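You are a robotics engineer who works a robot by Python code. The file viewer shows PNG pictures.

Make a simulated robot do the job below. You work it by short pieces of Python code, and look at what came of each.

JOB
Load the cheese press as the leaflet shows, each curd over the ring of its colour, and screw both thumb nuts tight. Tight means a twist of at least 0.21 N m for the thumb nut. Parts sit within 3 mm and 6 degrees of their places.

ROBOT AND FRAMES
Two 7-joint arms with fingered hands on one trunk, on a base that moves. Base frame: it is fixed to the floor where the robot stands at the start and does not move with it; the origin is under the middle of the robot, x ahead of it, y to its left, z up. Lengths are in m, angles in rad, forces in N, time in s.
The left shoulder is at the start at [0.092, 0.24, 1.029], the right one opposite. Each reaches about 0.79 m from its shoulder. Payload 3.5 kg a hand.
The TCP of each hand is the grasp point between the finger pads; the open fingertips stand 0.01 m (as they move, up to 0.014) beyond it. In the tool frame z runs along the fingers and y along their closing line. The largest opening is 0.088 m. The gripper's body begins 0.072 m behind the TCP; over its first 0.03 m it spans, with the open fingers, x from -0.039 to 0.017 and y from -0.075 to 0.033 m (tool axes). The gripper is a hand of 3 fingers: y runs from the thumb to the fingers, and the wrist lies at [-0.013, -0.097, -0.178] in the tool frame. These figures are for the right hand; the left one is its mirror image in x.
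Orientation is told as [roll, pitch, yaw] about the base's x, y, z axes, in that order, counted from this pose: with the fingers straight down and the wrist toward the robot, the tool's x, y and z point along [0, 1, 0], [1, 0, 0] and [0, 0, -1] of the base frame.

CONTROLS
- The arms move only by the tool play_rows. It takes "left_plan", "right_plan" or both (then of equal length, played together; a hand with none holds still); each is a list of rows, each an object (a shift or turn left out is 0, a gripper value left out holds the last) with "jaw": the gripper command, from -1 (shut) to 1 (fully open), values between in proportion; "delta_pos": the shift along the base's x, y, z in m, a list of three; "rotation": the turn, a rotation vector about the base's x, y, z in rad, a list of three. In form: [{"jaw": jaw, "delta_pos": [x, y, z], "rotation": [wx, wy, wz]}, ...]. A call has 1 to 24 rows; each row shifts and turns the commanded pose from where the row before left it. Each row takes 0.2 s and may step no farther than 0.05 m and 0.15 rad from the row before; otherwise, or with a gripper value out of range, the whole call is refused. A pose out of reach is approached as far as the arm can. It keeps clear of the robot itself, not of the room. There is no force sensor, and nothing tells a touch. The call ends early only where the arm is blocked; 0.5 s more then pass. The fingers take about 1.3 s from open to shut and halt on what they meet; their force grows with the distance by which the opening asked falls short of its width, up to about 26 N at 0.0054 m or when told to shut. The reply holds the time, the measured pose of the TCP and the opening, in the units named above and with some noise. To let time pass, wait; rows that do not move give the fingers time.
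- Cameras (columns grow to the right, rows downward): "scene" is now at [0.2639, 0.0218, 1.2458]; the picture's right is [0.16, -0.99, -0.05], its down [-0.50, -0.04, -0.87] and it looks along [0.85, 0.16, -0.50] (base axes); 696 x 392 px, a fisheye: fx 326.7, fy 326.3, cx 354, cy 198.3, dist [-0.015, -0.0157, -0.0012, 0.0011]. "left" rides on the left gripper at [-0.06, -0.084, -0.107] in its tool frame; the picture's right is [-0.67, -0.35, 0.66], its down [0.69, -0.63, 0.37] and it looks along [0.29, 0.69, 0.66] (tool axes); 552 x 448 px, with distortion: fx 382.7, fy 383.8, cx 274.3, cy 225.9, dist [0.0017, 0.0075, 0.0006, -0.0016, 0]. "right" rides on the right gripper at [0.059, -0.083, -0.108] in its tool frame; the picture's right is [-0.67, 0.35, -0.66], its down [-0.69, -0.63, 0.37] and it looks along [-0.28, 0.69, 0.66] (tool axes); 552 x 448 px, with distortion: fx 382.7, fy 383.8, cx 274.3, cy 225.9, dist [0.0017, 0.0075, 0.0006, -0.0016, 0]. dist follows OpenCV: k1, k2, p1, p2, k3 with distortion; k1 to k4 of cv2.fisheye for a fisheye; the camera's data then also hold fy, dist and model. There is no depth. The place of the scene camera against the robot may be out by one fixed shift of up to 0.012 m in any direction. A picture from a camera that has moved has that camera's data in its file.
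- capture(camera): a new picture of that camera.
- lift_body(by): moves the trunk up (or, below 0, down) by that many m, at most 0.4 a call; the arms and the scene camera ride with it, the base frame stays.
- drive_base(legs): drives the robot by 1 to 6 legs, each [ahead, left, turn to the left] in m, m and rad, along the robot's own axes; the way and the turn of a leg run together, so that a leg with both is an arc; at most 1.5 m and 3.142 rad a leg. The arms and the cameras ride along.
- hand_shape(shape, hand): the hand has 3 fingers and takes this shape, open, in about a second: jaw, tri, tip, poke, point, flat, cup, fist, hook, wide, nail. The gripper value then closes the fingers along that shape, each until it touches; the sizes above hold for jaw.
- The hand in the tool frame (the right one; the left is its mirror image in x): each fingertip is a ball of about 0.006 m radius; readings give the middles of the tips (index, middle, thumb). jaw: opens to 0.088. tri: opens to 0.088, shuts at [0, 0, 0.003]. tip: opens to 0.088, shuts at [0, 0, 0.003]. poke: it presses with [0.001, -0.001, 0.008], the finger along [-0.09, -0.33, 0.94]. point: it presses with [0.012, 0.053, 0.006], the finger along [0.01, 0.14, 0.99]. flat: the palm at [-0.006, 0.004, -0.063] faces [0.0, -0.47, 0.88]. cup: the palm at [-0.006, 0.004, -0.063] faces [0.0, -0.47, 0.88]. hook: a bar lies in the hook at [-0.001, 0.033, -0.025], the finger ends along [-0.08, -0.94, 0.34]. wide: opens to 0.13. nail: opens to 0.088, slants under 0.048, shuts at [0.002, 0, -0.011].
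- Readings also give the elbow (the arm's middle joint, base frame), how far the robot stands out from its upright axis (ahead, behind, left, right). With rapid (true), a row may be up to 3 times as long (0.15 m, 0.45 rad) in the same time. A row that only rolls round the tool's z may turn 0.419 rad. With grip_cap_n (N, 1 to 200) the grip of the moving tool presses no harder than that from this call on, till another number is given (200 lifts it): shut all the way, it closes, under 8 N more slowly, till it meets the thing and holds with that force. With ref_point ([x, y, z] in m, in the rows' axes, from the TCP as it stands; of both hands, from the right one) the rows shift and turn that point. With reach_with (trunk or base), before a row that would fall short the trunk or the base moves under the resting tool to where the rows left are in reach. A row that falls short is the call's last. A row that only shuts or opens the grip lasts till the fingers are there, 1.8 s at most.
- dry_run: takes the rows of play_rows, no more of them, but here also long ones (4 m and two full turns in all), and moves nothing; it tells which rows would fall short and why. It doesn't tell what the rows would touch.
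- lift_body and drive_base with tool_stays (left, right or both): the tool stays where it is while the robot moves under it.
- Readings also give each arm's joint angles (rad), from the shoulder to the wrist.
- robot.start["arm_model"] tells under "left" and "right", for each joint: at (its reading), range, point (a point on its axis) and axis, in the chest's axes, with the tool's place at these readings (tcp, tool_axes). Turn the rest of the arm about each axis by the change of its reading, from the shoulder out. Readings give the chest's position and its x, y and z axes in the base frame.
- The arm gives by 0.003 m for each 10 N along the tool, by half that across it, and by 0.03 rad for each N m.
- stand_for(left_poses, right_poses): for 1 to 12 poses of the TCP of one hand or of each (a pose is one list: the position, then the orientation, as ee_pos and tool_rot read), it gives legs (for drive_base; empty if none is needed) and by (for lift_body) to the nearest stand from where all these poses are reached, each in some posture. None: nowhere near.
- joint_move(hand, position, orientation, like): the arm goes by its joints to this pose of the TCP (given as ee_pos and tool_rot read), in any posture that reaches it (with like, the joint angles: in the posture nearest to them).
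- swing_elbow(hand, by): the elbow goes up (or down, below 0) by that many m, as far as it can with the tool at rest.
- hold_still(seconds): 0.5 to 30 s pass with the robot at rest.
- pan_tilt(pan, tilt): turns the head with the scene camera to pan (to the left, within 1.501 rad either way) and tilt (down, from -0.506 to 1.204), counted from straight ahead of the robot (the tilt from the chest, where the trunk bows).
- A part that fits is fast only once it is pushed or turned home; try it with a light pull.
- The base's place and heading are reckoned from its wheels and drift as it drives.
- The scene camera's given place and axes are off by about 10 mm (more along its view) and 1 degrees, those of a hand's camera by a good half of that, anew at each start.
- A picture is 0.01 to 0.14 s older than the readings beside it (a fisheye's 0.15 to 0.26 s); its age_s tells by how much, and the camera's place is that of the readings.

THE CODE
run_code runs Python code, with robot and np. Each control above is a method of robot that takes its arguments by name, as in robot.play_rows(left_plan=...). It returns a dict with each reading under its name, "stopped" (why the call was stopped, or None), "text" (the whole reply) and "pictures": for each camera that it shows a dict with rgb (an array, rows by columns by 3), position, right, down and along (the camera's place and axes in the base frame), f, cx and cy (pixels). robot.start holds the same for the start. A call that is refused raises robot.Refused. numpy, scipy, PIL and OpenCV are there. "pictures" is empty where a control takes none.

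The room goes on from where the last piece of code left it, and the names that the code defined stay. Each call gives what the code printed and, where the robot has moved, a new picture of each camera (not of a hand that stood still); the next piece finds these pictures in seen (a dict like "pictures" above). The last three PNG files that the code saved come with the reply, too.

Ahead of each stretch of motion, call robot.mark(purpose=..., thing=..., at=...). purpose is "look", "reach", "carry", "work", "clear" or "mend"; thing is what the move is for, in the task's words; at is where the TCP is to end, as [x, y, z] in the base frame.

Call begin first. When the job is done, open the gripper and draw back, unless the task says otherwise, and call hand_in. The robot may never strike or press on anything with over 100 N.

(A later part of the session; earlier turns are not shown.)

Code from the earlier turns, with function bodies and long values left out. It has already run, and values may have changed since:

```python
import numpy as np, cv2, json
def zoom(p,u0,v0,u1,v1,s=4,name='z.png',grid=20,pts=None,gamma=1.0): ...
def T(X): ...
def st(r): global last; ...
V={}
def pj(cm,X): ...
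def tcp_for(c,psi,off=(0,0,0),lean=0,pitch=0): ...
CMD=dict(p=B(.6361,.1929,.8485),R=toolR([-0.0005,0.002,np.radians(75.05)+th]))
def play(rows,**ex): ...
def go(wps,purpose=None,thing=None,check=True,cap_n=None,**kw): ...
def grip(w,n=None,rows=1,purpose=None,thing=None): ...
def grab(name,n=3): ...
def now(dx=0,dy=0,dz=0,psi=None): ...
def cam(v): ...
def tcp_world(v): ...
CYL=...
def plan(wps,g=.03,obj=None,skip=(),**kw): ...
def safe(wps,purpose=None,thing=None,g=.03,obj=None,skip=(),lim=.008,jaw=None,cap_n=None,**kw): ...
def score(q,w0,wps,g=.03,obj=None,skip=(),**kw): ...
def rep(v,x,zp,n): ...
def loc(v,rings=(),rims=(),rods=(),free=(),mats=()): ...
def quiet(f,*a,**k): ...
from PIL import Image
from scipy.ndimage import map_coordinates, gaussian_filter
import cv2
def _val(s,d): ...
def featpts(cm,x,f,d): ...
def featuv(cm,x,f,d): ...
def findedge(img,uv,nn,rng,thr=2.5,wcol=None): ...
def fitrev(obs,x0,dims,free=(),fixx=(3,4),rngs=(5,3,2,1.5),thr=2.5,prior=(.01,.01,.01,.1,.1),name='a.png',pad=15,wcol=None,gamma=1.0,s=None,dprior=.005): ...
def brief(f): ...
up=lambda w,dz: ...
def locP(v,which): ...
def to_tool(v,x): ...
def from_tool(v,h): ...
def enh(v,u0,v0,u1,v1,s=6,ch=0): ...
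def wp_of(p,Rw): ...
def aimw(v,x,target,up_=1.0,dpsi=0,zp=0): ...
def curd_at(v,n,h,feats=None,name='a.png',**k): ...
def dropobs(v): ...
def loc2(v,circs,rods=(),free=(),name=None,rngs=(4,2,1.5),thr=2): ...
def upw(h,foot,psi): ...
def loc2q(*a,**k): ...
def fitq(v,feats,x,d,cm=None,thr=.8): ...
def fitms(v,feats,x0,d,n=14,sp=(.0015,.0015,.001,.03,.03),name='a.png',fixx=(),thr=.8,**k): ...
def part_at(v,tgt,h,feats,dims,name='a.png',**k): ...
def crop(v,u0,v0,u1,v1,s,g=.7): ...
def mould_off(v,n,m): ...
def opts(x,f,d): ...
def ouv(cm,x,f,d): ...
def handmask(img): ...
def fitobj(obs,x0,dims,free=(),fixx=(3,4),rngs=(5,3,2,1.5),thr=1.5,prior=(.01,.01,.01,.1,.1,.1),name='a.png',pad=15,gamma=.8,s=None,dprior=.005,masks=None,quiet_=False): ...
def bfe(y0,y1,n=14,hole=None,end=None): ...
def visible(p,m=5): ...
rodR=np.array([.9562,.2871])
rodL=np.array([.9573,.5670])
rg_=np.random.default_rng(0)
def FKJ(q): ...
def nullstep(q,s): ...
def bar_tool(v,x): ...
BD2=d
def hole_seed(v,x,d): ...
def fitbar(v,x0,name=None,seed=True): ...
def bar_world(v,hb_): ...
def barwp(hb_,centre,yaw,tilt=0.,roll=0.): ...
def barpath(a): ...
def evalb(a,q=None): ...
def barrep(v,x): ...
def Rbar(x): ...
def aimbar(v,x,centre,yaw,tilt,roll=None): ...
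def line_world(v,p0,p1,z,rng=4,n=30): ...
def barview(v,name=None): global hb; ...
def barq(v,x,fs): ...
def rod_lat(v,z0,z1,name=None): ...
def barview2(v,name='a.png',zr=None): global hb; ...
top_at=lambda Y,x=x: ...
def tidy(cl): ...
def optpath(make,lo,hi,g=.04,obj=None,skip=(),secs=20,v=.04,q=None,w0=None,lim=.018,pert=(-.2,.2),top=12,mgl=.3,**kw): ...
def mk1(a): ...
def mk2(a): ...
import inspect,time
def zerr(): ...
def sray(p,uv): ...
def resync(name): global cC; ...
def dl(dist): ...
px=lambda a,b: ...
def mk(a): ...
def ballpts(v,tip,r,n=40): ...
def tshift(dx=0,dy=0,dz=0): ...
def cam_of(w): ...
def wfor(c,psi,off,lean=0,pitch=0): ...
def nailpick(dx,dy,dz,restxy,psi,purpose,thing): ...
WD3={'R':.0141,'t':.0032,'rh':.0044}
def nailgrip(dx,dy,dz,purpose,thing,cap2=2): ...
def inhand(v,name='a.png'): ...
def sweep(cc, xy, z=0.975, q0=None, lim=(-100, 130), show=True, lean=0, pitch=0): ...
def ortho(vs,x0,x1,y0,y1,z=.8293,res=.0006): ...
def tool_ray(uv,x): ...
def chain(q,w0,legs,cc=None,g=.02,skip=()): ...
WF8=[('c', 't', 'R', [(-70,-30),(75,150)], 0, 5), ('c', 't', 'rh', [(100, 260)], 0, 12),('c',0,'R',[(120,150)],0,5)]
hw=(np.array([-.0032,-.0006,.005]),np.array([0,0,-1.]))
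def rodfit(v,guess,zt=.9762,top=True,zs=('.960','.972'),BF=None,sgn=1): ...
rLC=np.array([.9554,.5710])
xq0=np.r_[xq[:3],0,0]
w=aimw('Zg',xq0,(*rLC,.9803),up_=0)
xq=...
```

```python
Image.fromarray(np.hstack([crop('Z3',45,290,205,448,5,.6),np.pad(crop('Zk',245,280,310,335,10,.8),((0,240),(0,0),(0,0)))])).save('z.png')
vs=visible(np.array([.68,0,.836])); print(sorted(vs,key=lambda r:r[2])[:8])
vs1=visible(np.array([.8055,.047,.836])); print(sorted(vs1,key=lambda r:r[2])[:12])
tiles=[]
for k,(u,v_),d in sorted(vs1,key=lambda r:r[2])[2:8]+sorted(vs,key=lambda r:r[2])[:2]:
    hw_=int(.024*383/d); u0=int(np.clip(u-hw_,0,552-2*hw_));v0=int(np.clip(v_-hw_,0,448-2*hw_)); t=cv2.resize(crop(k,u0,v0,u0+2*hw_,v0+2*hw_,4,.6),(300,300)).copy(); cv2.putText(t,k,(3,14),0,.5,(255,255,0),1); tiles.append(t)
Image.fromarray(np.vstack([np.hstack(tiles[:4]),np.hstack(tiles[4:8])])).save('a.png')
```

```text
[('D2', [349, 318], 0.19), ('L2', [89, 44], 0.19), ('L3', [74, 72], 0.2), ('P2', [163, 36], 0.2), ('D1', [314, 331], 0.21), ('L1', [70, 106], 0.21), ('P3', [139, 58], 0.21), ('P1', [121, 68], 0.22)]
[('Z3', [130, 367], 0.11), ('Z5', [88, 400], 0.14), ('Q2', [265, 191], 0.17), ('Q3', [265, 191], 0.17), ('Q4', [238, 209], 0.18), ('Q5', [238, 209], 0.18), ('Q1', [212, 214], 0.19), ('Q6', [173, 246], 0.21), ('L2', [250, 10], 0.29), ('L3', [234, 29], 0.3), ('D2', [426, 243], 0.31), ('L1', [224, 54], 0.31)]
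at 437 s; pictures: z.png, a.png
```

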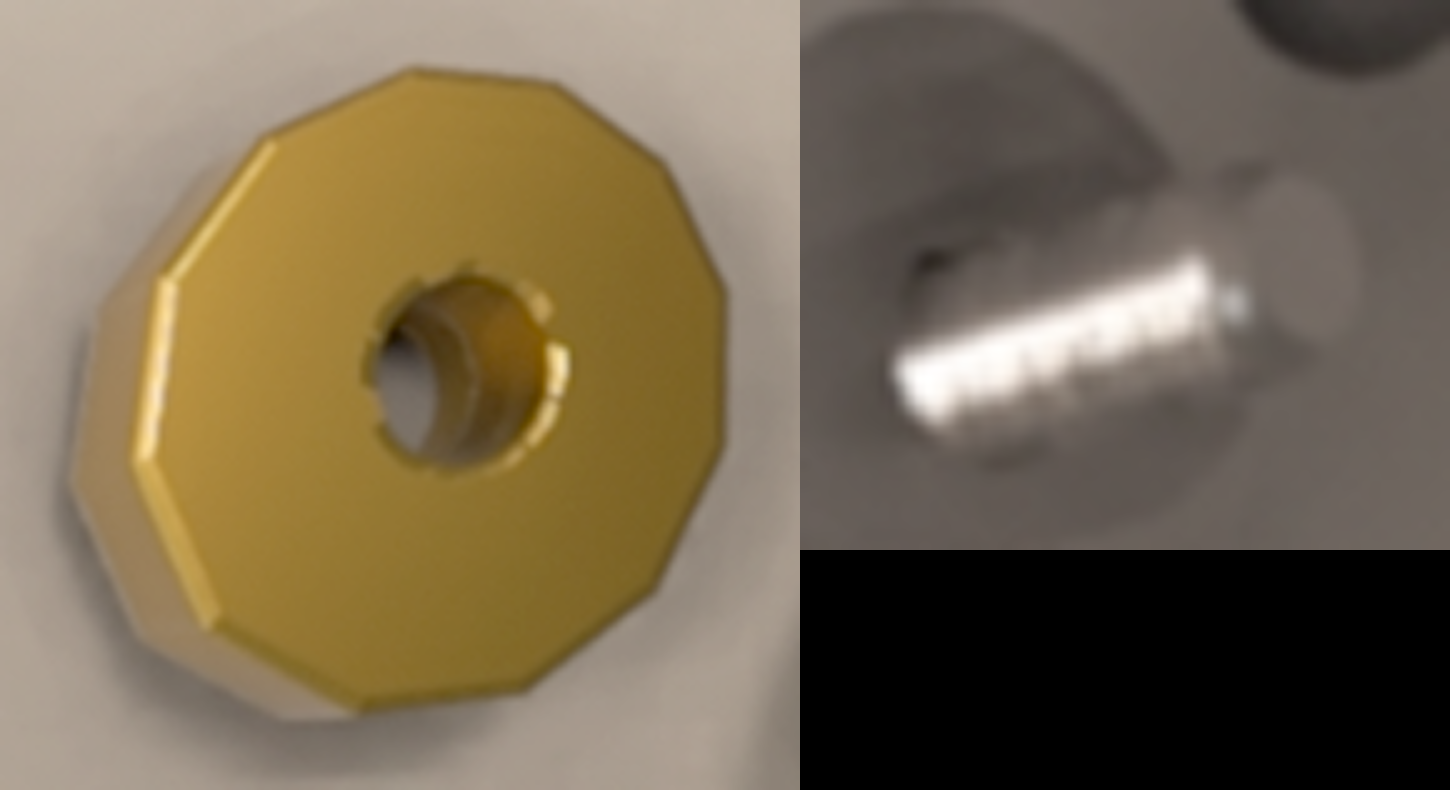

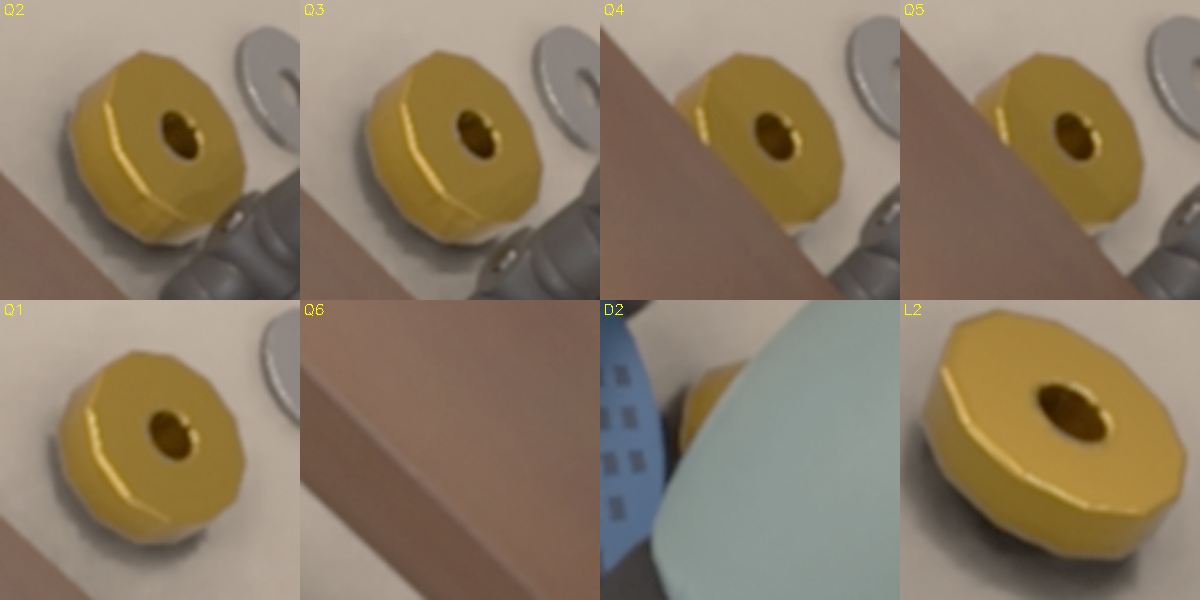

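```python
def nutfeats(v,x,top=None,bot=None,hole=(0,360),n=5):
    c=cam(v); e=c[1][:2]-np.array(x[:2]); a0=np.arctan2(e[1],e[0]); F=[]
    for k in range(12):
        a=np.radians(30*k); b=a+np.radians(30); m=np.degrees((a+b)/2+x[5]-a0+np.pi)%360   # 0 = far side, 180 = near side
        p=np.array([np.cos(a),np.sin(a)]); q_=np.array([np.cos(b),np.sin(b)]); p1=p*.85+q_*.15; p2=p*.15+q_*.85
        inr=lambda rs: any((m-lo)%360<=(hi-lo) for lo,hi in rs)
        if inr(top or [(-85,85)]): F.append(('l',('R*%f'%p1[0],'R*%f'%p1[1],0),('R*%f'%p2[0],'R*%f'%p2[1],0),n))
        if inr(bot or [(120,240)]): F.append(('l',('R*%f'%p1[0],'R*%f'%p1[1],'-t'),('R*%f'%p2[0],'R*%f'%p2[1],'-t'),n))
    return F
ND2={'R':.0153,'t':.0086,'rh':.004}
best=None
for yaw in np.radians(np.arange(0,30,3)):
    x0=[.806,.048,.842,0,0,yaw]
    xx,dd=fitobj([('Z3',nutfeats('Z3',x0))],x0,ND2,fixx=(2,3,4),rngs=(6,4,2,1.5),name=None,quiet_=True,thr=1.5); s=np.sqrt(FCOV[0,0])
    if best is None or s<best[0]: best=(s,xx)
x0=best[1]; print(x0)
xn,dn=fitobj([(v,nutfeats(v,x0)+[('o',(0,0,0),'rh',[(120,240)],12)]) for v in('Z3','Z5')],x0,ND2,free=('R','t','rh'),fixx=(3,4),rngs=(4,3,2,1.5),name='a.png',s=4)
```

```text
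[0.8051 0.0478 0.842  0.     0.     0.114 ]
fit [0.8047 0.048  0.8432 0.     0.     0.0014] {'R': 0.0149, 't': 0.0088, 'rh': 0.0047} sd mm [0.13 0.08 0.34 5.81 0.06 0.28 0.05]
    [(5, 5, 0.02, 0.02), (5, 5, -0.02, 0.05), (5, 5, -0.23, 0.23), (3, 5, -0.17, 0.17), (5, 5, 0.1, 0.1), (5, 5, -0.03, 0.05), (5, 5, -0.03, 0.03), (5, 5, 0.04, 0.04), (5, 5, -0.14, 0.14), (5, 5, 0.06, 0.06), (5, 10, 0.06, 0.35), (5, 5, 0.17, 0.21), (3, 5, 0.06, 0.16), (0, 5, 0, 0), (5, 5, 0.28, 0.5), (0, 5, 0, 0), (0, 5, 0, 0), (0, 5, 0, 0), (0, 5, 0, 0), (0, 5, 0, 0), (2, 10, 0.35, 0.63)]
at 437 s; pictures: a.png
```

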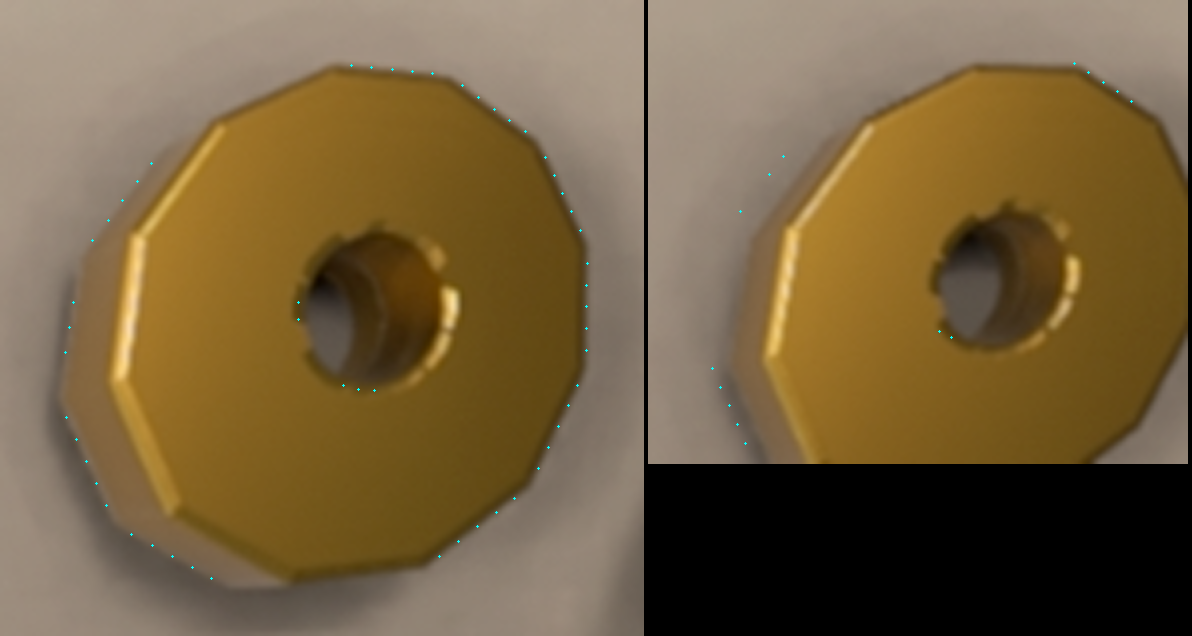

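```python
for v,x0 in(('Z3',xn),('Z5',xn+[-.001,-.001,0,0,0,0])):
    xx,dd=fitobj([(v,nutfeats(v,x0,top=[(-100,100)]))],x0,{**ND2,'R':.0149},free=('R','t'),fixx=(2,3,4),rngs=(8,5,3,2,1.5),name=None)
    c=cam(v); e=xx[:2]-c[1][:2]; a0=np.degrees(np.arctan2(e[1],e[0])-xx[5]); pts=[]
    if v=='Z3':
        for z in (0,-.0086,-.0140):
            X_,_=opts(xx,('o',(0,0,z),.004,[(a0-80,a0+80)],10),dd); pts+=list(pj(c,X_))
        zoom(V[v],105,335,170,395,14,'z.png',pts=pts,gamma=.5)
for v in ('Q1','Q2','Q3'):
    x0=[.8055,.047,.8432,0,0,0]
    xx,dd=fitobj([(v,nutfeats(v,x0,top=[(-85,30)]))],x0,{**ND2,'R':.0149},free=('t',),fixx=(3,4),rngs=(5,3,2,1.5),name=None)
```

```text
fit [0.8047 0.048  0.8432 0.     0.     0.0026] {'R': 0.0148, 't': 0.009} sd mm [0.04 0.03 5.92 0.03 0.29]
    [(5, 5, 0.05, 0.05), (5, 5, 0.06, 0.1), (5, 5, -0.12, 0.12), (4, 5, -0.14, 0.14), (5, 5, 0.11, 0.11), (5, 5, 0.02, 0.09), (5, 5, -0.03, 0.03), (5, 5, 0.01, 0.07), (5, 5, -0.18, 0.18), (5, 5, 0.06, 0.06)]
fit [0.8051 0.0464 0.8432 0.     0.     0.0022] {'R': 0.0149, 't': 0.0087} sd mm [0.07 0.04 8.33 0.06 0.69]
    [(5, 5, -0.06, 0.06), (5, 5, -0.04, 0.17), (5, 5, 0.01, 0.12), (3, 5, 0.01, 0.04), (4, 5, 0.06, 0.16), (0, 5, 0, 0), (0, 5, 0, 0), (1, 5, -0.09, 0.09), (5, 5, -0.0, 0.09), (5, 5, 0.01, 0.16), (5, 5, 0.04, 0.04)]
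fit [ 0.8058  0.0471  0.8414  0.      0.     -0.0089] {'t': 0.0094} sd mm [ 1.05  0.28  1.   16.73  0.42]
    [(5, 5, 0.0, 0.02), (5, 5, 0.02, 0.32), (5, 5, -0.01, 0.02), (5, 5, 0.03, 0.03), (5, 5, -0.01, 0.05), (5, 5, -0.01, 0.06), (5, 5, 0.03, 0.03)]
fit [0.8094 0.0452 0.8395 0.     0.     0.0128] {'t': 0.0102} sd mm [ 1.53  0.49  1.09 18.25  0.46]
    [(5, 5, -0.1, 0.25), (5, 5, 0.2, 0.2), (5, 5, -0.08, 0.08), (5, 5, 0.01, 0.07), (5, 5, 0.07, 0.15), (5, 5, -0.08, 0.08), (5, 5, 0.04, 0.05)]
fit [0.8071 0.0461 0.8408 0.     0.     0.008 ] {'t': 0.0096} sd mm [ 1.43  0.45  1.02 18.67  0.44]
    [(5, 5, -0.11, 0.11), (5, 5, 0.27, 0.27), (5, 5, -0.11, 0.11), (5, 5, -0.05, 0.08), (5, 5, 0.12, 0.13), (5, 5, -0.02, 0.02), (5, 5, 0.0, 0.05)]
at 437 s; pictures: z.png
```

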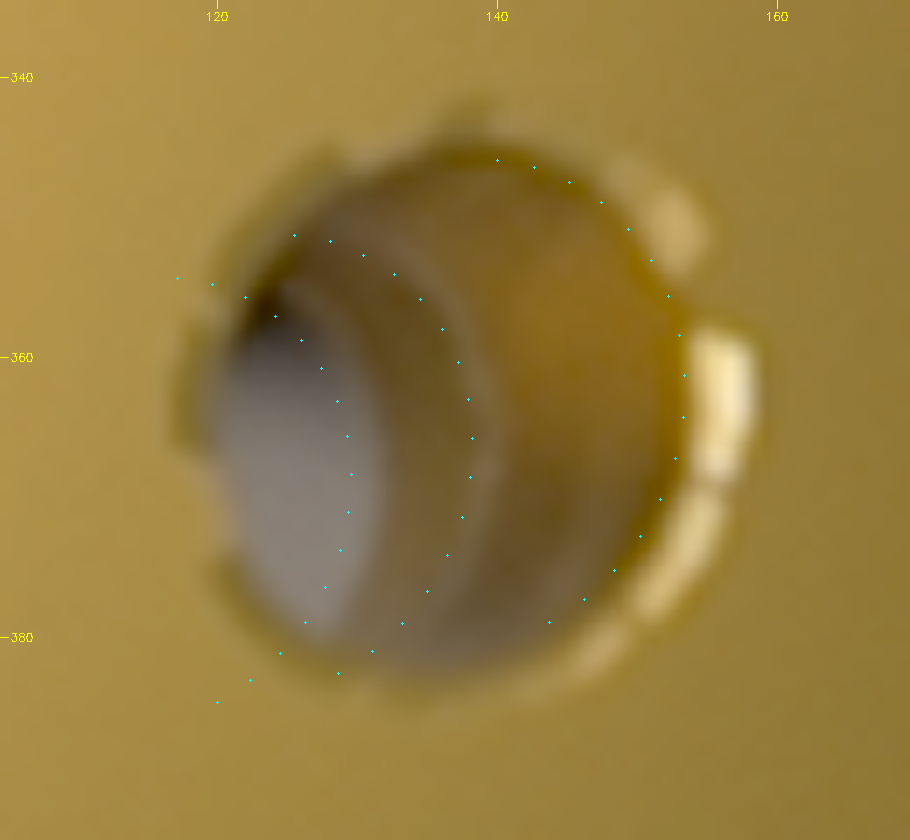

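```python
dC=rLC-np.array(rodL[:2]); rRC=np.array(rodR[:2])+dC+[.0003,0]; print(dC,rRC)
CYL['slL']=(*rLC,.9595,.0142); CYL['slR']=(*rRC,.9595,.0142); CYL['rodL']=(*rLC,.978,.004); CYL['rodR']=(*rRC,.978,.004)
N1=np.array([.8055,.047])+dC; N2=np.array([.680,-.0005])+dC
ND2={'R':.015,'t':.0088,'rh':.0043}; nobj=[(-.002,-.001,.003,.005),(.008,-.001,.003,.005),(-.012,-.001,.003,.005),(-.002,-.001,.008,.005)]
w0=now(); RES_={}
for ps in(-20,10,40,70):
    e=tcp_for((*N1,.875),ps,(-.002,-.001,0))
    def mk(a): return [up(w0,.035),(a[0],a[1],a[2],a[3]),(a[4],a[5],a[6],a[7]),e]
    print('psi',ps)
    a=optpath(mk,[.92,.25,1.0,-20,.82,.05,.92,-40],[.97,.45,1.05,80,.97,.22,1.03,80],g=.022,skip=('n1','slL','rodL'),secs=10,blend=.02); RES_[ps]=a
```

```text
[-0.0019  0.004 ] [0.9546 0.2911]
psi -20
91 cost 0.83 robust 0.83 a [0.945, 0.287, 1.026, 61.612, 0.895, 0.157, 1.025, 14.058] 
  rows 21 dq 0.49 mg 0.27 clr 0.132 end [-0.09  1.65 -1.77  1.81  2.59  0.98  0.13  0.75  0.14  1.33] {'table': 0.037, 'rodR': 0.038, 'bar': 0.043}
psi 10
105 cost 0.47 robust 0.48 a [0.93, 0.25, 1.013, 71.416, 0.97, 0.115, 0.953, 20.812] 
  rows 22 dq 0.25 mg 0.58 clr 0.132 end [-0.41  1.61 -1.5   1.7   2.04  1.07  0.03  0.74  0.11  1.32] {'leaf': 0.04, 'wall': 0.039, 'table': 0.037, 'rodR': 0.025, 'slR': 0.042, 'bar': 0.043}
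psi 40
102 cost 0.41 robust 0.43 a [0.961, 0.319, 1.045, 44.791, 0.91, 0.054, 1.008, 58.879] 
  rows 20 dq 0.21 mg 0.49 clr 0.131 end [-0.16  1.54 -1.94  1.5   1.55  1.31 -0.02  0.74  0.12  1.3 ] {'table': 0.037, 'bar': 0.043}
psi 70
94 cost 1.30 robust 1.35 a [0.941, 0.415, 1.025, 47.09, 0.886, 0.138, 1.027, 61.793] 
  rows 18 dq 0.68 mg 0.15 clr 0.131 end [ 0.03  1.42 -2.32  1.24  1.2   1.6  -0.2   0.74  0.14  1.26] {'leaf': 0.038, 'table': 0.037, 'rodR': 0.04, 'bar': 0.043}
at 437 s; pictures: none, as the robot has not moved
```

```python
a=RES_[40]; e=wfor((*N1,.872),40,(-.002,-.001,0))
W=[up(w0,.035),tuple(a[:4]),tuple(a[4:]),e]
safe(W,'reach','thumb nut',g=.022,skip=('n1',),v=.04,blend=.02,jaw=.044,jaw_at=4)
grab('N10'); print(last['right_fingertips'])
def nutfit(v,x0,fixx=(2,3,4),top=None,bot=None,name='a.png',prior=(.01,.01,.002,.05,.05,1),yaws=range(0,30,5),thr=1.2,masks=None,extra=(),rngs=(6,4,2,1.5)):
    best=None
    for yaw in np.radians(np.array(list(yaws),float)):
        xi=np.r_[x0[:5],yaw] if len(x0)<6 else np.r_[x0[:5],x0[5]+yaw]
        try: xx,dd=fitobj([(v,nutfeats(v,xi,top,bot)+list(extra))],xi,ND2,fixx=fixx,rngs=rngs,name=None,quiet_=True,thr=thr,prior=prior,masks=masks)
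        except np.linalg.LinAlgError: continue
        c=cam(v); img=gaussian_filter(V[v]['rgb'].astype(float),(.5,.5,0)); sc_=0; tot=0
        for f in nutfeats(v,xx,top,bot)+list(extra):
            uv,nn=ouv(c,xx,f,ND2); e_,ok=findedge(img,uv,nn,1.5,thr); r_=((e_-uv)*nn).sum(1); sc_+=(ok*np.exp(-(r_/.35)**2)).sum(); tot+=len(ok)
        if best is None or sc_/tot>best[0]: best=(sc_/tot,xx)
    xx,dd=fitobj([(v,nutfeats(v,best[1],top,bot)+list(extra))],best[1],ND2,fixx=fixx,rngs=(1.5,),name=name,quiet_=True,thr=thr,prior=prior,masks=masks,gamma=.6)
    print(v,'nut top',np.round(xx[:3],4),'tilt',np.round(xx[3:5],3),'yaw %.1f'%(np.degrees(xx[5])%30),'q %.2f'%best[0],'tool',np.round(to_tool(v,xx)[0],4)); return xx
xn=nutfit('N10',[*N1,.8426,0,0])
```

```text
plan n 20 end q [-0.15  1.53 -1.94  1.48  1.55  1.3  -0.01] E [0.74 0.13 1.3 ] maxdq 0.21 mg 0.49 err 0.000 {'table': (0.034, 19, 1), 'rodL': (0.018, 0, 2), 'b17': (0.044, 0, 2), 'b18': (0.043, 0, 1), 'slL': (0.022, 0, 2)}
t 442.2 stop None TCP [0.8037 0.0531 0.8718] rp [ 0.004 -0.002] psi 40.1 gap 0.0439 q [-0.183, 1.522, -1.894, 1.47, 1.548, 1.281, -0.012] E [0.736 0.126 1.3  ] clr 0.249
   cmd [0.804 0.054 0.872] err mm/mrad [-0.3 -0.8 -0.2  4.3  1.   1.9]
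[[0.0051, 0.0285, 0.0042], [-0.0097, 0.0282, 0.003], [0.0001, -0.0275, 0.0015]]
N10 nut top [0.8078 0.0503 0.8426] tilt [0. 0.] yaw 29.0 q 0.70 tool [-0.0052  0.0015  0.0286]
at 442 s; pictures: scene, right, a.png
```

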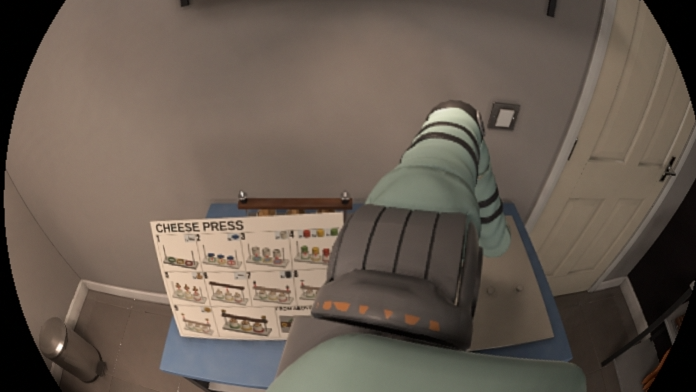

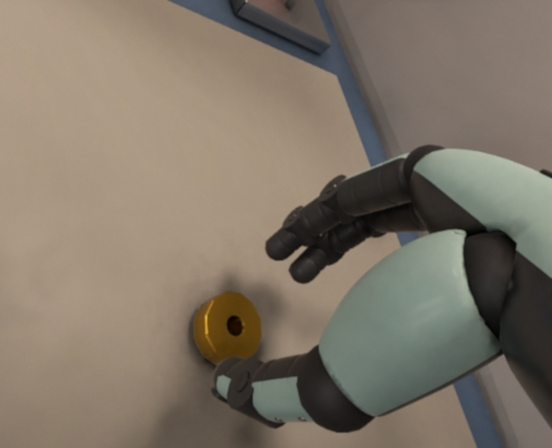

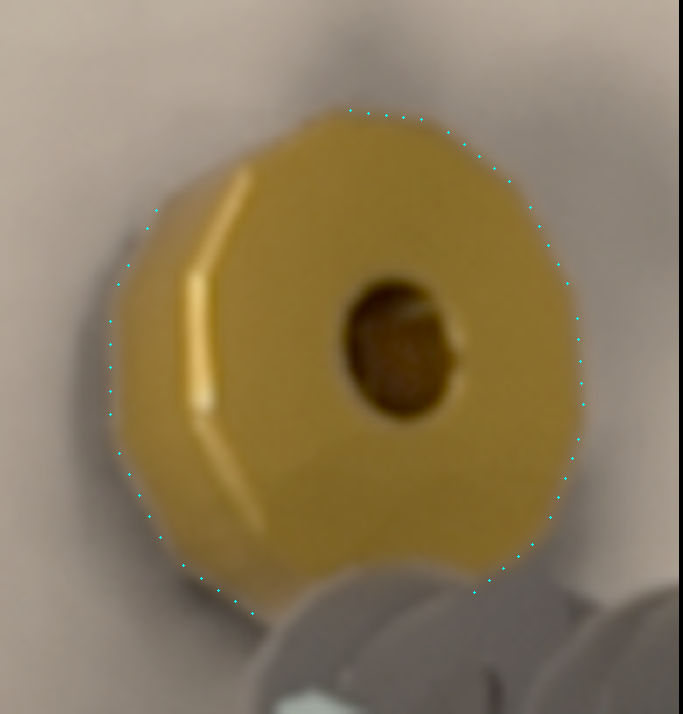

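```python
t,_=tcp_world('N10'); d_=t-T(CMD['p']); print(d_)
e=tcp_for((*xn[:2],.8413),44,(-.0018,-.001,0)); e=tuple(np.array(e[:3])-d_)+e[3:]
go([up(e,.014),e],'reach','thumb nut',v=.01,blend=.006)
grab('N11'); print(last['right_fingertips'])
xn=nutfit('N11',xn,yaws=[0],top=[(-70,85)],bot=[(120,185)])
x2=nutfit('N11',xn,yaws=[0],top=[(-70,85)],bot=[(120,185)],fixx=(3,4),name=None)
```

```text
[-0.0007 -0.0007 -0.0008]
t 443.6 stop None TCP [0.8074 0.0527 0.8417] rp [0.002 0.004] psi 43.9 gap 0.0439 q [-0.19, 1.421, -1.885, 1.314, 1.513, 1.26, 0.023] E [0.733 0.123 1.271] clr 0.237
   cmd [0.808  0.053  0.8421] err mm/mrad [-0.6 -0.4 -0.4 -1.3  4.3 -0.9]
[[0.0051, 0.0285, 0.0042], [-0.0097, 0.0282, 0.003], [0.0001, -0.0275, 0.0015]]
N11 nut top [0.8071 0.0513 0.8426] tilt [0. 0.] yaw 27.9 q 0.47 tool [-0.0007 -0.0009 -0.0011]
N11 nut top [0.8067 0.0512 0.843 ] tilt [0. 0.] yaw 27.8 q 0.50 tool [-0.0004 -0.0013 -0.0016]
at 444 s; pictures: scene, right, a.png
```

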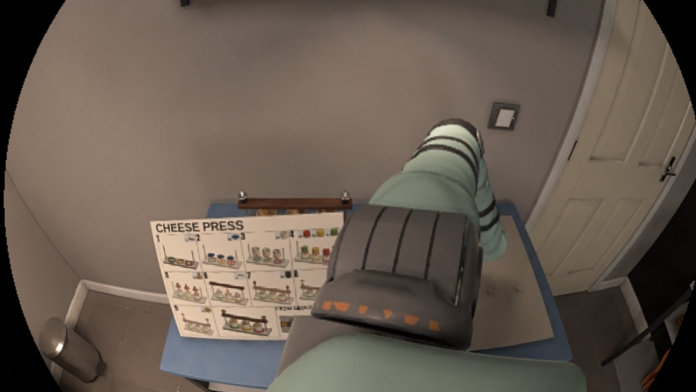

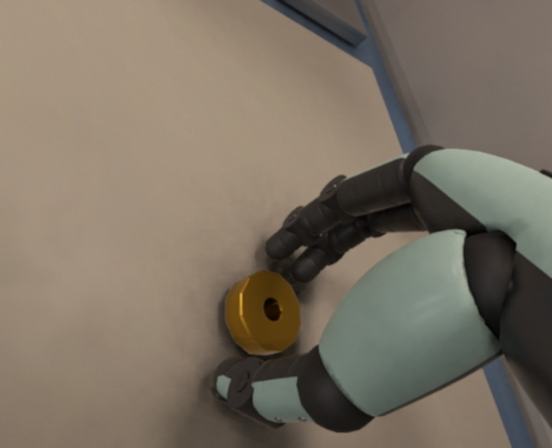

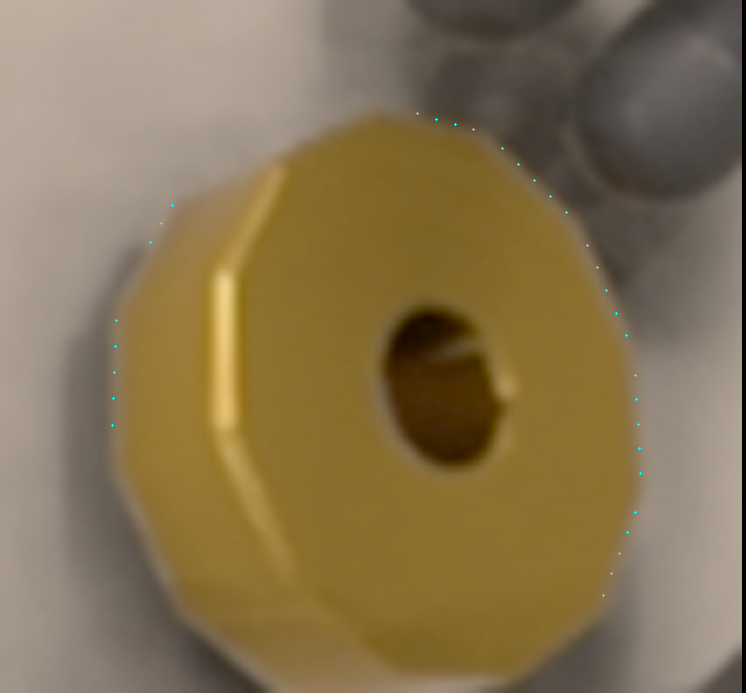

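```python
grip(0,8,purpose='reach',thing='thumb nut'); play([{'jaw':-1.}])
go([now(dz=.018)],'carry','thumb nut',v=.006)
grab('N12'); print(last['right_fingertips'])
HOLE=[('o',(0,0,0),'rh',[(0,360)],20)]
xh=np.r_[from_tool('N12',(np.array([-.0015,-.0012,-.0013]),np.array([0,0,-1.]))),xn[5]]
xh=nutfit('N12',xh,yaws=[-3,0,3],top=[(-60,-20),(60,110)],bot=[(115,175)],fixx=(),prior=(.003,.003,.0005,.1,.1,.3),extra=HOLE); hn=to_tool('N12',xh); print(hn)
zoom(V['N12'],205,245,335,385,7,'z.png',gamma=.6)
```

```text
t 444.9 stop None TCP [0.8073 0.0528 0.8417] rp [0.002 0.004] psi 43.9 gap 0.0214 q [-0.188, 1.421, -1.885, 1.314, 1.513, 1.26, 0.021] E [0.733 0.123 1.271] clr 0.237
   cmd [0.808  0.053  0.8421] err mm/mrad [-0.6 -0.2 -0.4 -1.3  4.3 -0.9]
[[0.0051, 0.0178, 0.0042], [-0.0098, 0.0172, 0.0027], [-0.0002, -0.0189, 0.0026]]
t 445.2 stop None TCP [0.8073 0.0526 0.8418] rp [0.002 0.002] psi 43.9 gap 0.02 q [-0.188, 1.421, -1.885, 1.314, 1.513, 1.26, 0.021] E [0.733 0.123 1.271] clr 0.237
   cmd [0.808  0.053  0.8421] err mm/mrad [-0.7 -0.4 -0.3  0.1  2.8 -0.9]
t 446.5 stop None TCP [0.8075 0.0515 0.8589] rp [0.    0.001] psi 43.8 gap 0.0194 q [-0.192, 1.478, -1.885, 1.379, 1.497, 1.271, 0.007] E [0.735 0.121 1.283] clr 0.245
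   cmd [0.808  0.053  0.8601] err mm/mrad [-0.5 -1.5 -1.2 -0.7  0.7 -3.9]
[[0.0051, 0.0178, 0.0042], [-0.0088, 0.0177, 0.0031], [-0.0008, -0.0174, 0.0027]]
N12 nut top [0.8092 0.051  0.8584] tilt [-0.039  0.006] yaw 28.1 q 0.57 tool [-0.002   0.0006  0.0007]
(array([-0.002 ,  0.0006,  0.0007]), array([ 0.0229,  0.0299, -0.9993]))
at 446 s; pictures: scene, right, a.png, z.png
```

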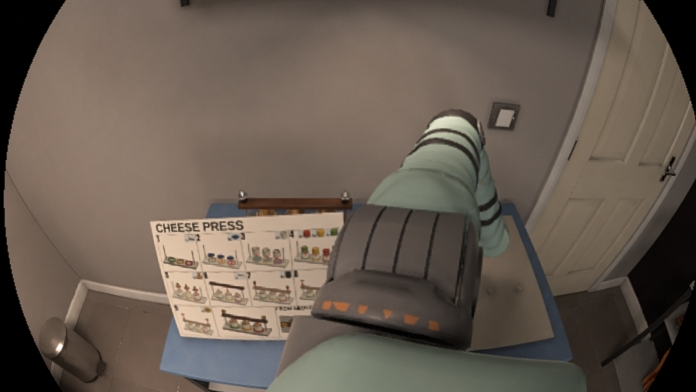

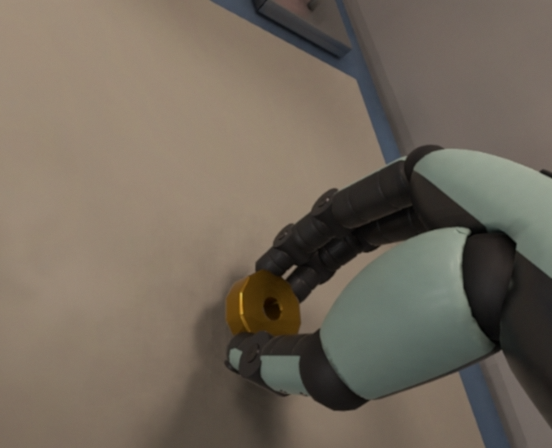

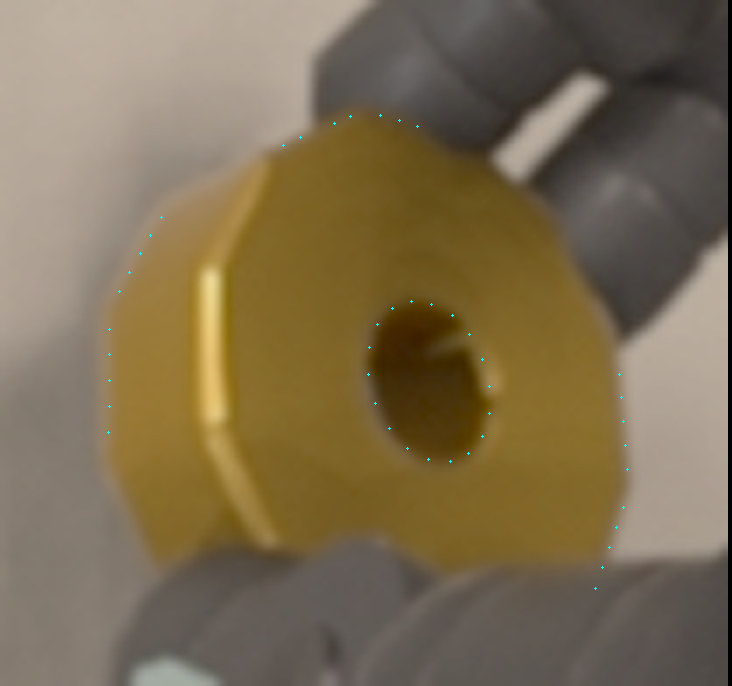

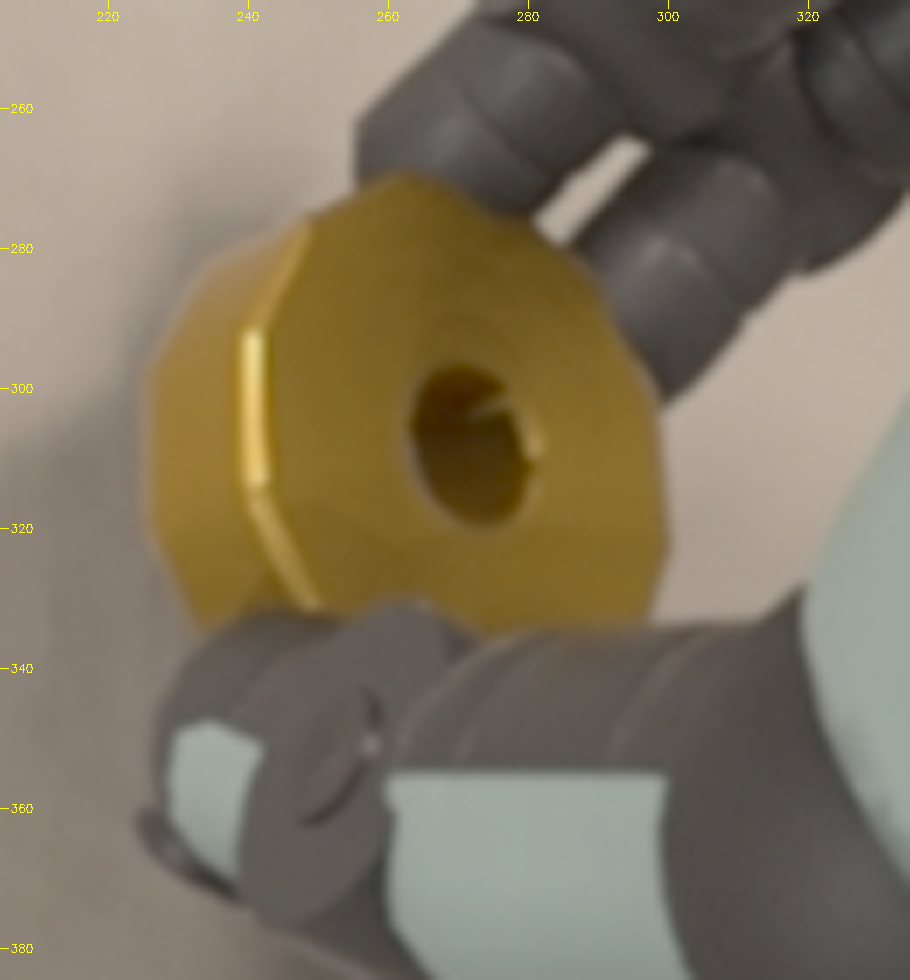

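```python
hn=(np.array([-.0014,-.0002,-.0002]),np.array([0,0,-1.]))
nobj=[(-.002,0,.004,.005),(.008,0,.004,.005),(-.012,0,.004,.005),(-.002,0,.007,.007)]
CYL.pop('n1',None)
e=wfor((*rLC,.9772+.005+.0133),75,tuple(hn[0])); w0=now()
def mk(a): return [(a[0],a[1],a[2],a[3]),(a[4],a[5],a[6],a[7]),(e[0],e[1]-.04,e[2]+.012,a[8]),e]
a=optpath(mk,[.82,.03,.9,10,.9,.2,1.01,10,50],[.97,.2,1.03,80,.97,.45,1.05,80,78],g=.012,obj=nobj,skip=('rodL',),secs=30,blend=.02)
```

```text
258 cost 0.36 robust 0.36 a [0.884, 0.057, 0.902, 56.647, 0.97, 0.279, 1.041, 71.401, 77.886] 
  rows 18 dq 0.18 mg 0.63 clr 0.175 end [ 0.94  1.39 -1.67  0.92 -0.5   0.53  2.03  0.76  0.31  1.32] {'wall': 0.04, 'table': 0.023, 'rodR': 0.035, 'slL': 0.018, 'bar': 0.042}
at 446 s; pictures: none, as the robot has not moved
```

```python
def optpath2(make,lo,hi,endcost,g=.04,obj=None,skip=(),secs=20,v=.04,lim=.018,top=12,mgl=.3,**kw):
    q=np.array(last['right_joint angles']); w0=now()
    def ev(a,qq):
        dq,mg,cl,o=score(qq,w0,make(a),g=g,obj=obj,skip=skip,v=v,**kw)
        c=dq+max(0,mgl-mg)*3+sum(max(0,(lim if n not in('leaf','wall') else .025)-x_)*40 for n,x_ in tidy(cl).items() if n!='table')+max(0,.075-o[:,10].min())*20+.01*len(o)+100*max(0,o[:,11].max()-.001)+endcost(o[-1,:7])
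        return c,dq,mg,cl,o
    t0=time.time(); res=[]; lo=np.array(lo,float); hi=np.array(hi,float)
    while time.time()-t0<secs:
        if len(res)>40 and rg_.random()<.6:
            res.sort(key=lambda r:r[0]); a=np.clip(res[rg_.integers(6)][1]+(hi-lo)*rg_.normal(size=len(lo))*.12,lo,hi)
        else: a=lo+(hi-lo)*rg_.random(len(lo))
        res.append((ev(a,q)[0],a))
    res.sort(key=lambda r:r[0]); QS=[nullstep(q,s) for s in (-.2,.2)]
    rob=sorted([(np.mean([ev(a,qq)[0] for qq in QS]+[c]),c,a) for c,a in res[:top]],key=lambda r:r[0])
    m,c,a=rob[0]; c,dq,mg,cl,o=ev(a,q)
    print(len(res),'cost %.2f robust %.2f'%(c,m),'a',np.round(a,3).tolist(),'\n  rows',len(o),'dq %.2f mg %.2f clr %.3f'%(dq,mg,o[:,10].min()),'end',np.round(o[-1,:10],2),tidy(cl))
    return a
ec=lambda q:(max(0,q[5]+.5)+max(0,1.6-q[4]))*1.0
a=optpath2(mk,[.82,.03,.9,0,.9,.2,1.01,-10,20],[.97,.2,1.03,80,.97,.45,1.05,60,70],ec,g=.012,obj=nobj,skip=('rodL','slL'),secs=40,blend=.02)
cl,o=plan(mk(a),.012,nobj,(),v=.04,blend=.02); print(np.round(o[:,:7],2))
```

```text
299 cost 0.43 robust 0.43 a [0.939, 0.178, 0.948, 52.965, 0.963, 0.204, 1.03, 27.731, 60.25] 
  rows 20 dq 0.23 mg 0.52 clr 0.158 end [ 0.58  1.33 -0.94  0.91  2.27 -0.7  -0.47  0.76  0.28  1.28] {'wall': 0.042, 'table': 0.023, 'rodR': 0.031, 'bar': 0.042}
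plan n 20 end q [ 0.58  1.33 -0.93  0.91  2.27 -0.7  -0.47] E [0.76 0.28 1.28] maxdq 0.23 mg 0.52 err 0.000 {'wall': (0.042, 9, 7), 'table': (0.023, 0, 21), 'rodR': (0.031, 10, 21), 'rodL': (-0.001, 19, 21), 'b16': (0.044, 19, 21), 'b17': (0.042, 19, 21), 'b18': (0.042, 19, 21), 'slL': (0.018, 19, 21)}
[[-0.16  1.52 -1.88  1.39  1.48  1.23  0.03]
 [-0.1   1.6  -1.87  1.41  1.45  1.14  0.1 ]
 [-0.04  1.66 -1.86  1.41  1.39  1.05  0.19]
 [ 0.03  1.72 -1.84  1.39  1.32  0.96  0.3 ]
 [ 0.09  1.75 -1.82  1.34  1.22  0.88  0.44]
 [ 0.14  1.81 -1.79  1.36  1.19  0.79  0.55]
 [ 0.17  1.9  -1.77  1.45  1.29  0.67  0.61]
 [ 0.21  1.97 -1.74  1.53  1.4   0.54  0.66]
 [ 0.24  2.04 -1.7   1.59  1.55  0.4   0.67]
 [ 0.28  2.05 -1.64  1.62  1.6   0.29  0.63]
 [ 0.32  2.02 -1.57  1.62  1.65  0.2   0.57]
 [ 0.37  1.98 -1.51  1.6   1.69  0.11  0.51]
 [ 0.41  1.93 -1.45  1.57  1.69  0.02  0.49]
 [ 0.43  1.86 -1.37  1.52  1.83 -0.08  0.33]
 [ 0.48  1.78 -1.31  1.45  1.87 -0.18  0.26]
 [ 0.52  1.69 -1.25  1.37  1.92 -0.28  0.18]
 [ 0.57  1.59 -1.19  1.26  1.97 -0.38  0.08]
 [ 0.57  1.49 -1.09  1.13  2.11 -0.49 -0.14]
 [ 0.57  1.39 -0.98  0.99  2.23 -0.63 -0.37]
 [ 0.58  1.33 -0.93  0.91  2.27 -0.7  -0.47]]
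at 446 s; pictures: none, as the robot has not moved
```

```python
go(mk(a),'carry','thumb nut',v=.04,blend=.02)
grab('N13'); print(last['right_fingertips'])
zoom(V['N13'],120,220,340,420,5,'z.png',gamma=.6)
```

```text
t 451.4 stop None TCP [0.9534 0.5721 0.9954] rp [0.    0.004] psi 74.9 gap 0.0191 q [0.6, 1.372, -0.993, 0.953, 2.302, -0.675, -0.468] E [0.762 0.275 1.284] clr 0.162
   cmd [0.955  0.5723 0.9953] err mm/mrad [-1.6 -0.3  0.1 -3.9  1.  -1. ]
[[0.0051, 0.0178, 0.0042], [-0.01, 0.0161, 0.0022], [0.0, -0.0183, 0.0027]]
at 451 s; pictures: scene, right, z.png
```

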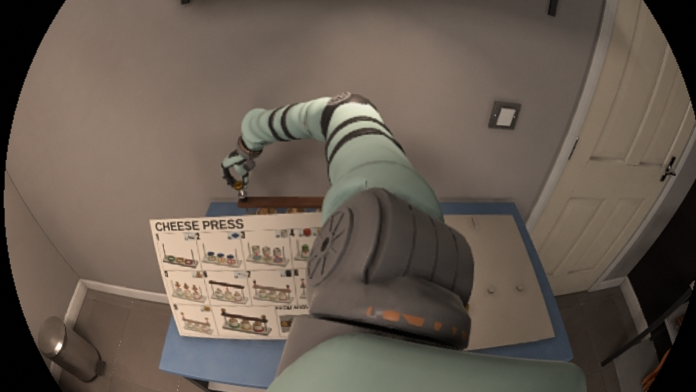

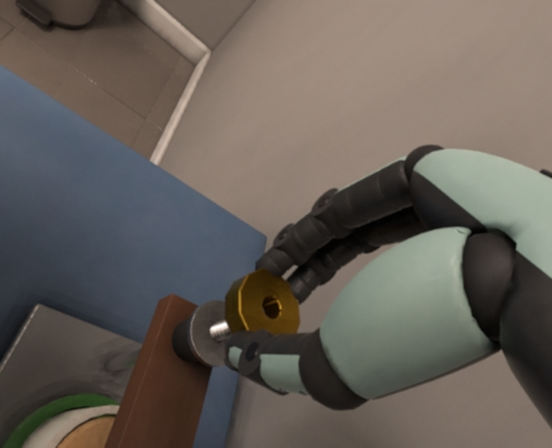

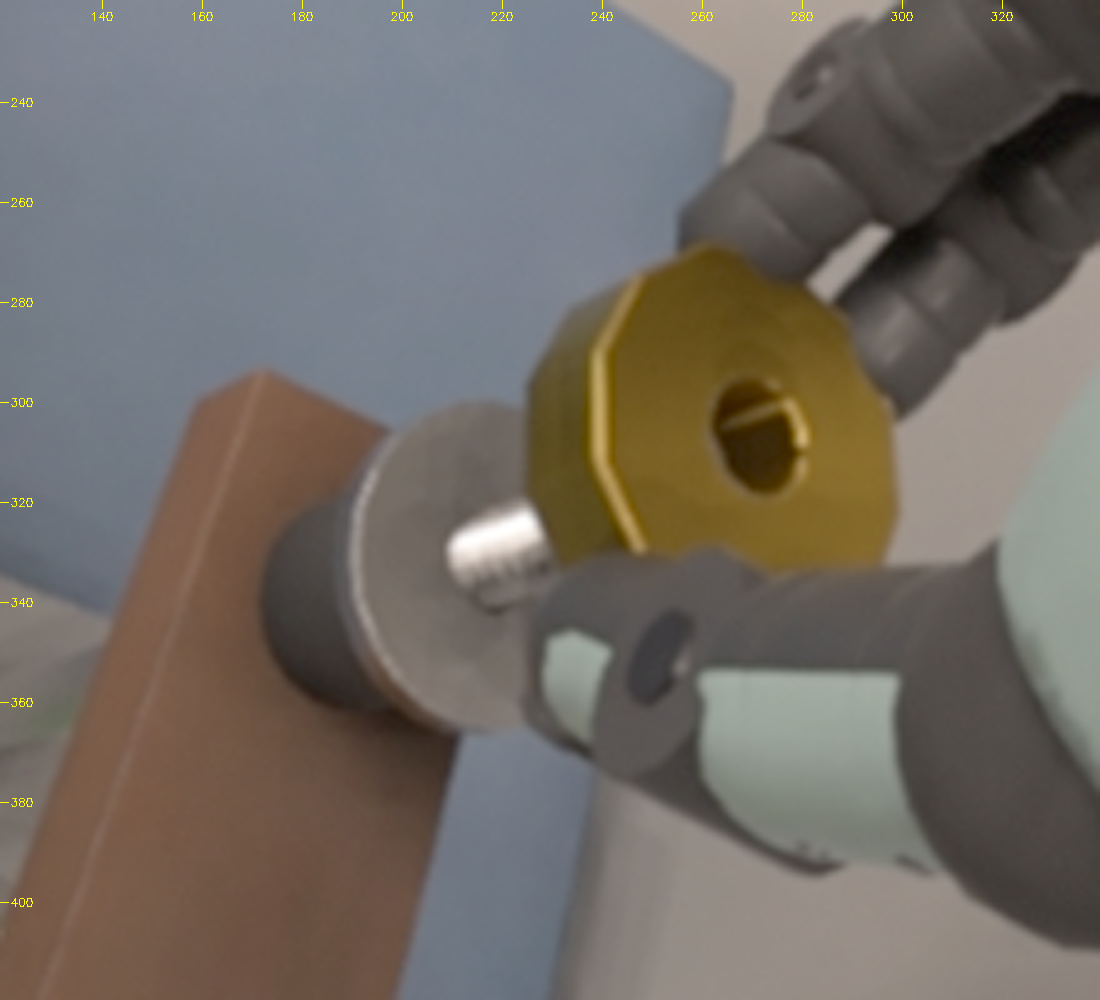

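```python
xh=np.r_[from_tool('N13',hn),np.radians(28+31)]
xh=nutfit('N13',xh,yaws=[-3,0,3],top=[(-60,-20),(60,110)],bot=[(115,175)],fixx=(2,),prior=(.003,.003,.0005,.1,.1,.3),extra=HOLE); print(to_tool('N13',xh))
BFl3=[('l', ('w', 0.075, 'hb'), ('w', 0.112, 'hb'), 12), ('l', ('-w', 0.085, 'hb'), ('-w', 0.156, 'hb'), 16), ('l', ('-w', 0.09, 0), ('-w', 0.156, 0), 16), ('l', ('-w+.002', 'L', 'hb'), ('-.001', 'L', 'hb'), 8)]
xx,dd=fitobj([('N13',BFl3)],[.9552,.4313,.9226,0,0,0],BD2,fixx=(3,4),rngs=(8,5,3,2,1.5),name='b.png',prior=(.01,.01,.001,.1,.1,.002))
hole=xx[:2]+.14*np.array([-np.sin(xx[5]),np.cos(xx[5])]); print('hole',hole,xx[2]-.9218)
xw_,_=fitrev([('N13',[('c','t','R',[(85,130),(235,280)],0,6),('c',0,'R',[(130,230)],0,8)])],[*hole,.9563+xx[2]-.9226],{**WD3,'R':.014},fixx=(2,3,4),thr=.8,name=None)
xr,dr=fitrev([('N13',[('s','.9615','.966','r',(1,-1),10)])],[*hole,0],{'r':.0039},fixx=(2,3,4),prior=(.0007,.0007,.01,.1,.1),thr=.8,name=None)
print(cam('N13')[1])
```

```text
N13 nut top [0.9549 0.5715 0.9952] tilt [-0.065 -0.002] yaw 28.9 q 0.57 tool [-0.0009 -0.     -0.0002]
(array([-0.0009, -0.    , -0.0002]), array([ 0.018 ,  0.0586, -0.9981]))
fit [ 0.9564  0.4289  0.922   0.      0.     -0.0007] {} sd mm [0.27 0.19 0.4  1.45]
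    [(4, 12, 0.04, 0.05), (9, 16, -0.26, 0.31), (15, 16, 0.14, 0.14), (8, 8, 0.03, 0.06)]
hole [0.9565 0.5689] 0.0001825364283981612
fit [0.9585 0.5707 0.9557 0.     0.    ] {} sd mm [0.06 0.06]
    [(8, 14, 0.2, 0.37), (12, 12, -0.06, 0.19)]
fit [0.9563 0.5693 0.     0.     0.    ] {} sd mm [0.65 0.43]
    [(10, 20, -0.03, 0.34)]
[0.8748 0.5119 1.0991]
at 451 s; pictures: a.png, b.png
```

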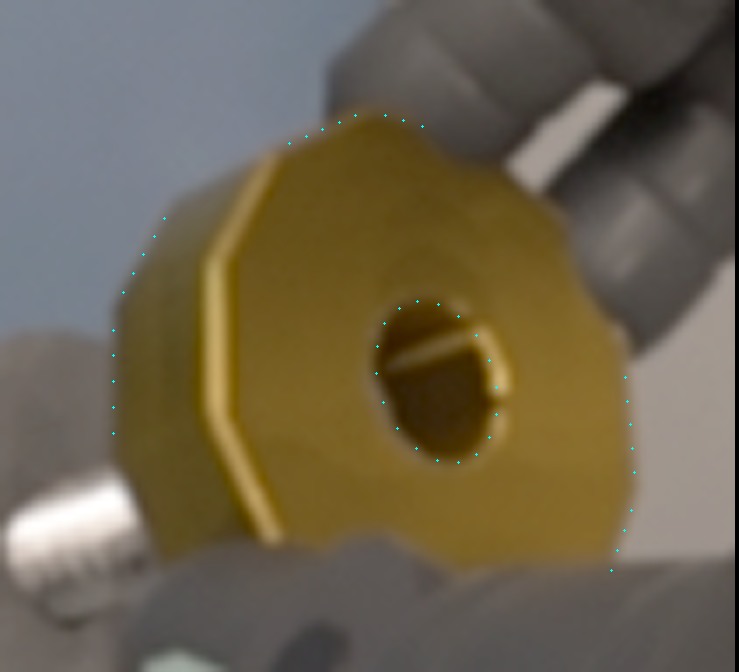

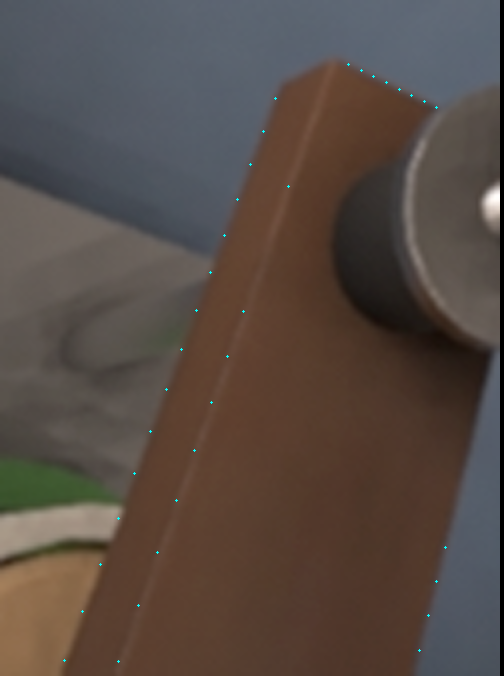

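```python
def circ(v,xy,z,r,n=50):
    aa=np.linspace(0,2*np.pi,n); return list(pj(cam(v),np.c_[xy[0]+r*np.cos(aa),xy[1]+r*np.sin(aa),0*aa+z]))
rr=(.9564,.5691); zb=.9355
pts=circ('N13',rr,zb,.0097)+circ('N13',rr,zb+.020,.014)+circ('N13',rr,zb+.0232,.014)+circ('N13',rr,zb+.0232,.0039,25)
zoom(V['N13'],160,290,250,375,10,'z.png',gamma=.6,pts=pts)
rr=(.9554,.5712); zb=.9362
pts=circ('Zk',rr,zb,.0097)+circ('Zk',rr,zb+.020,.014)+circ('Zk',rr,zb+.0232,.014)+circ('Zk',rr,zb+.0232,.0039,25)+circ('Zk',rr,.9772,.003,25)
zoom(V['Zk'],200,270,310,365,9,'a.png',gamma=.6,pts=pts)
```

```text
at 451 s; pictures: z.png, a.png
```

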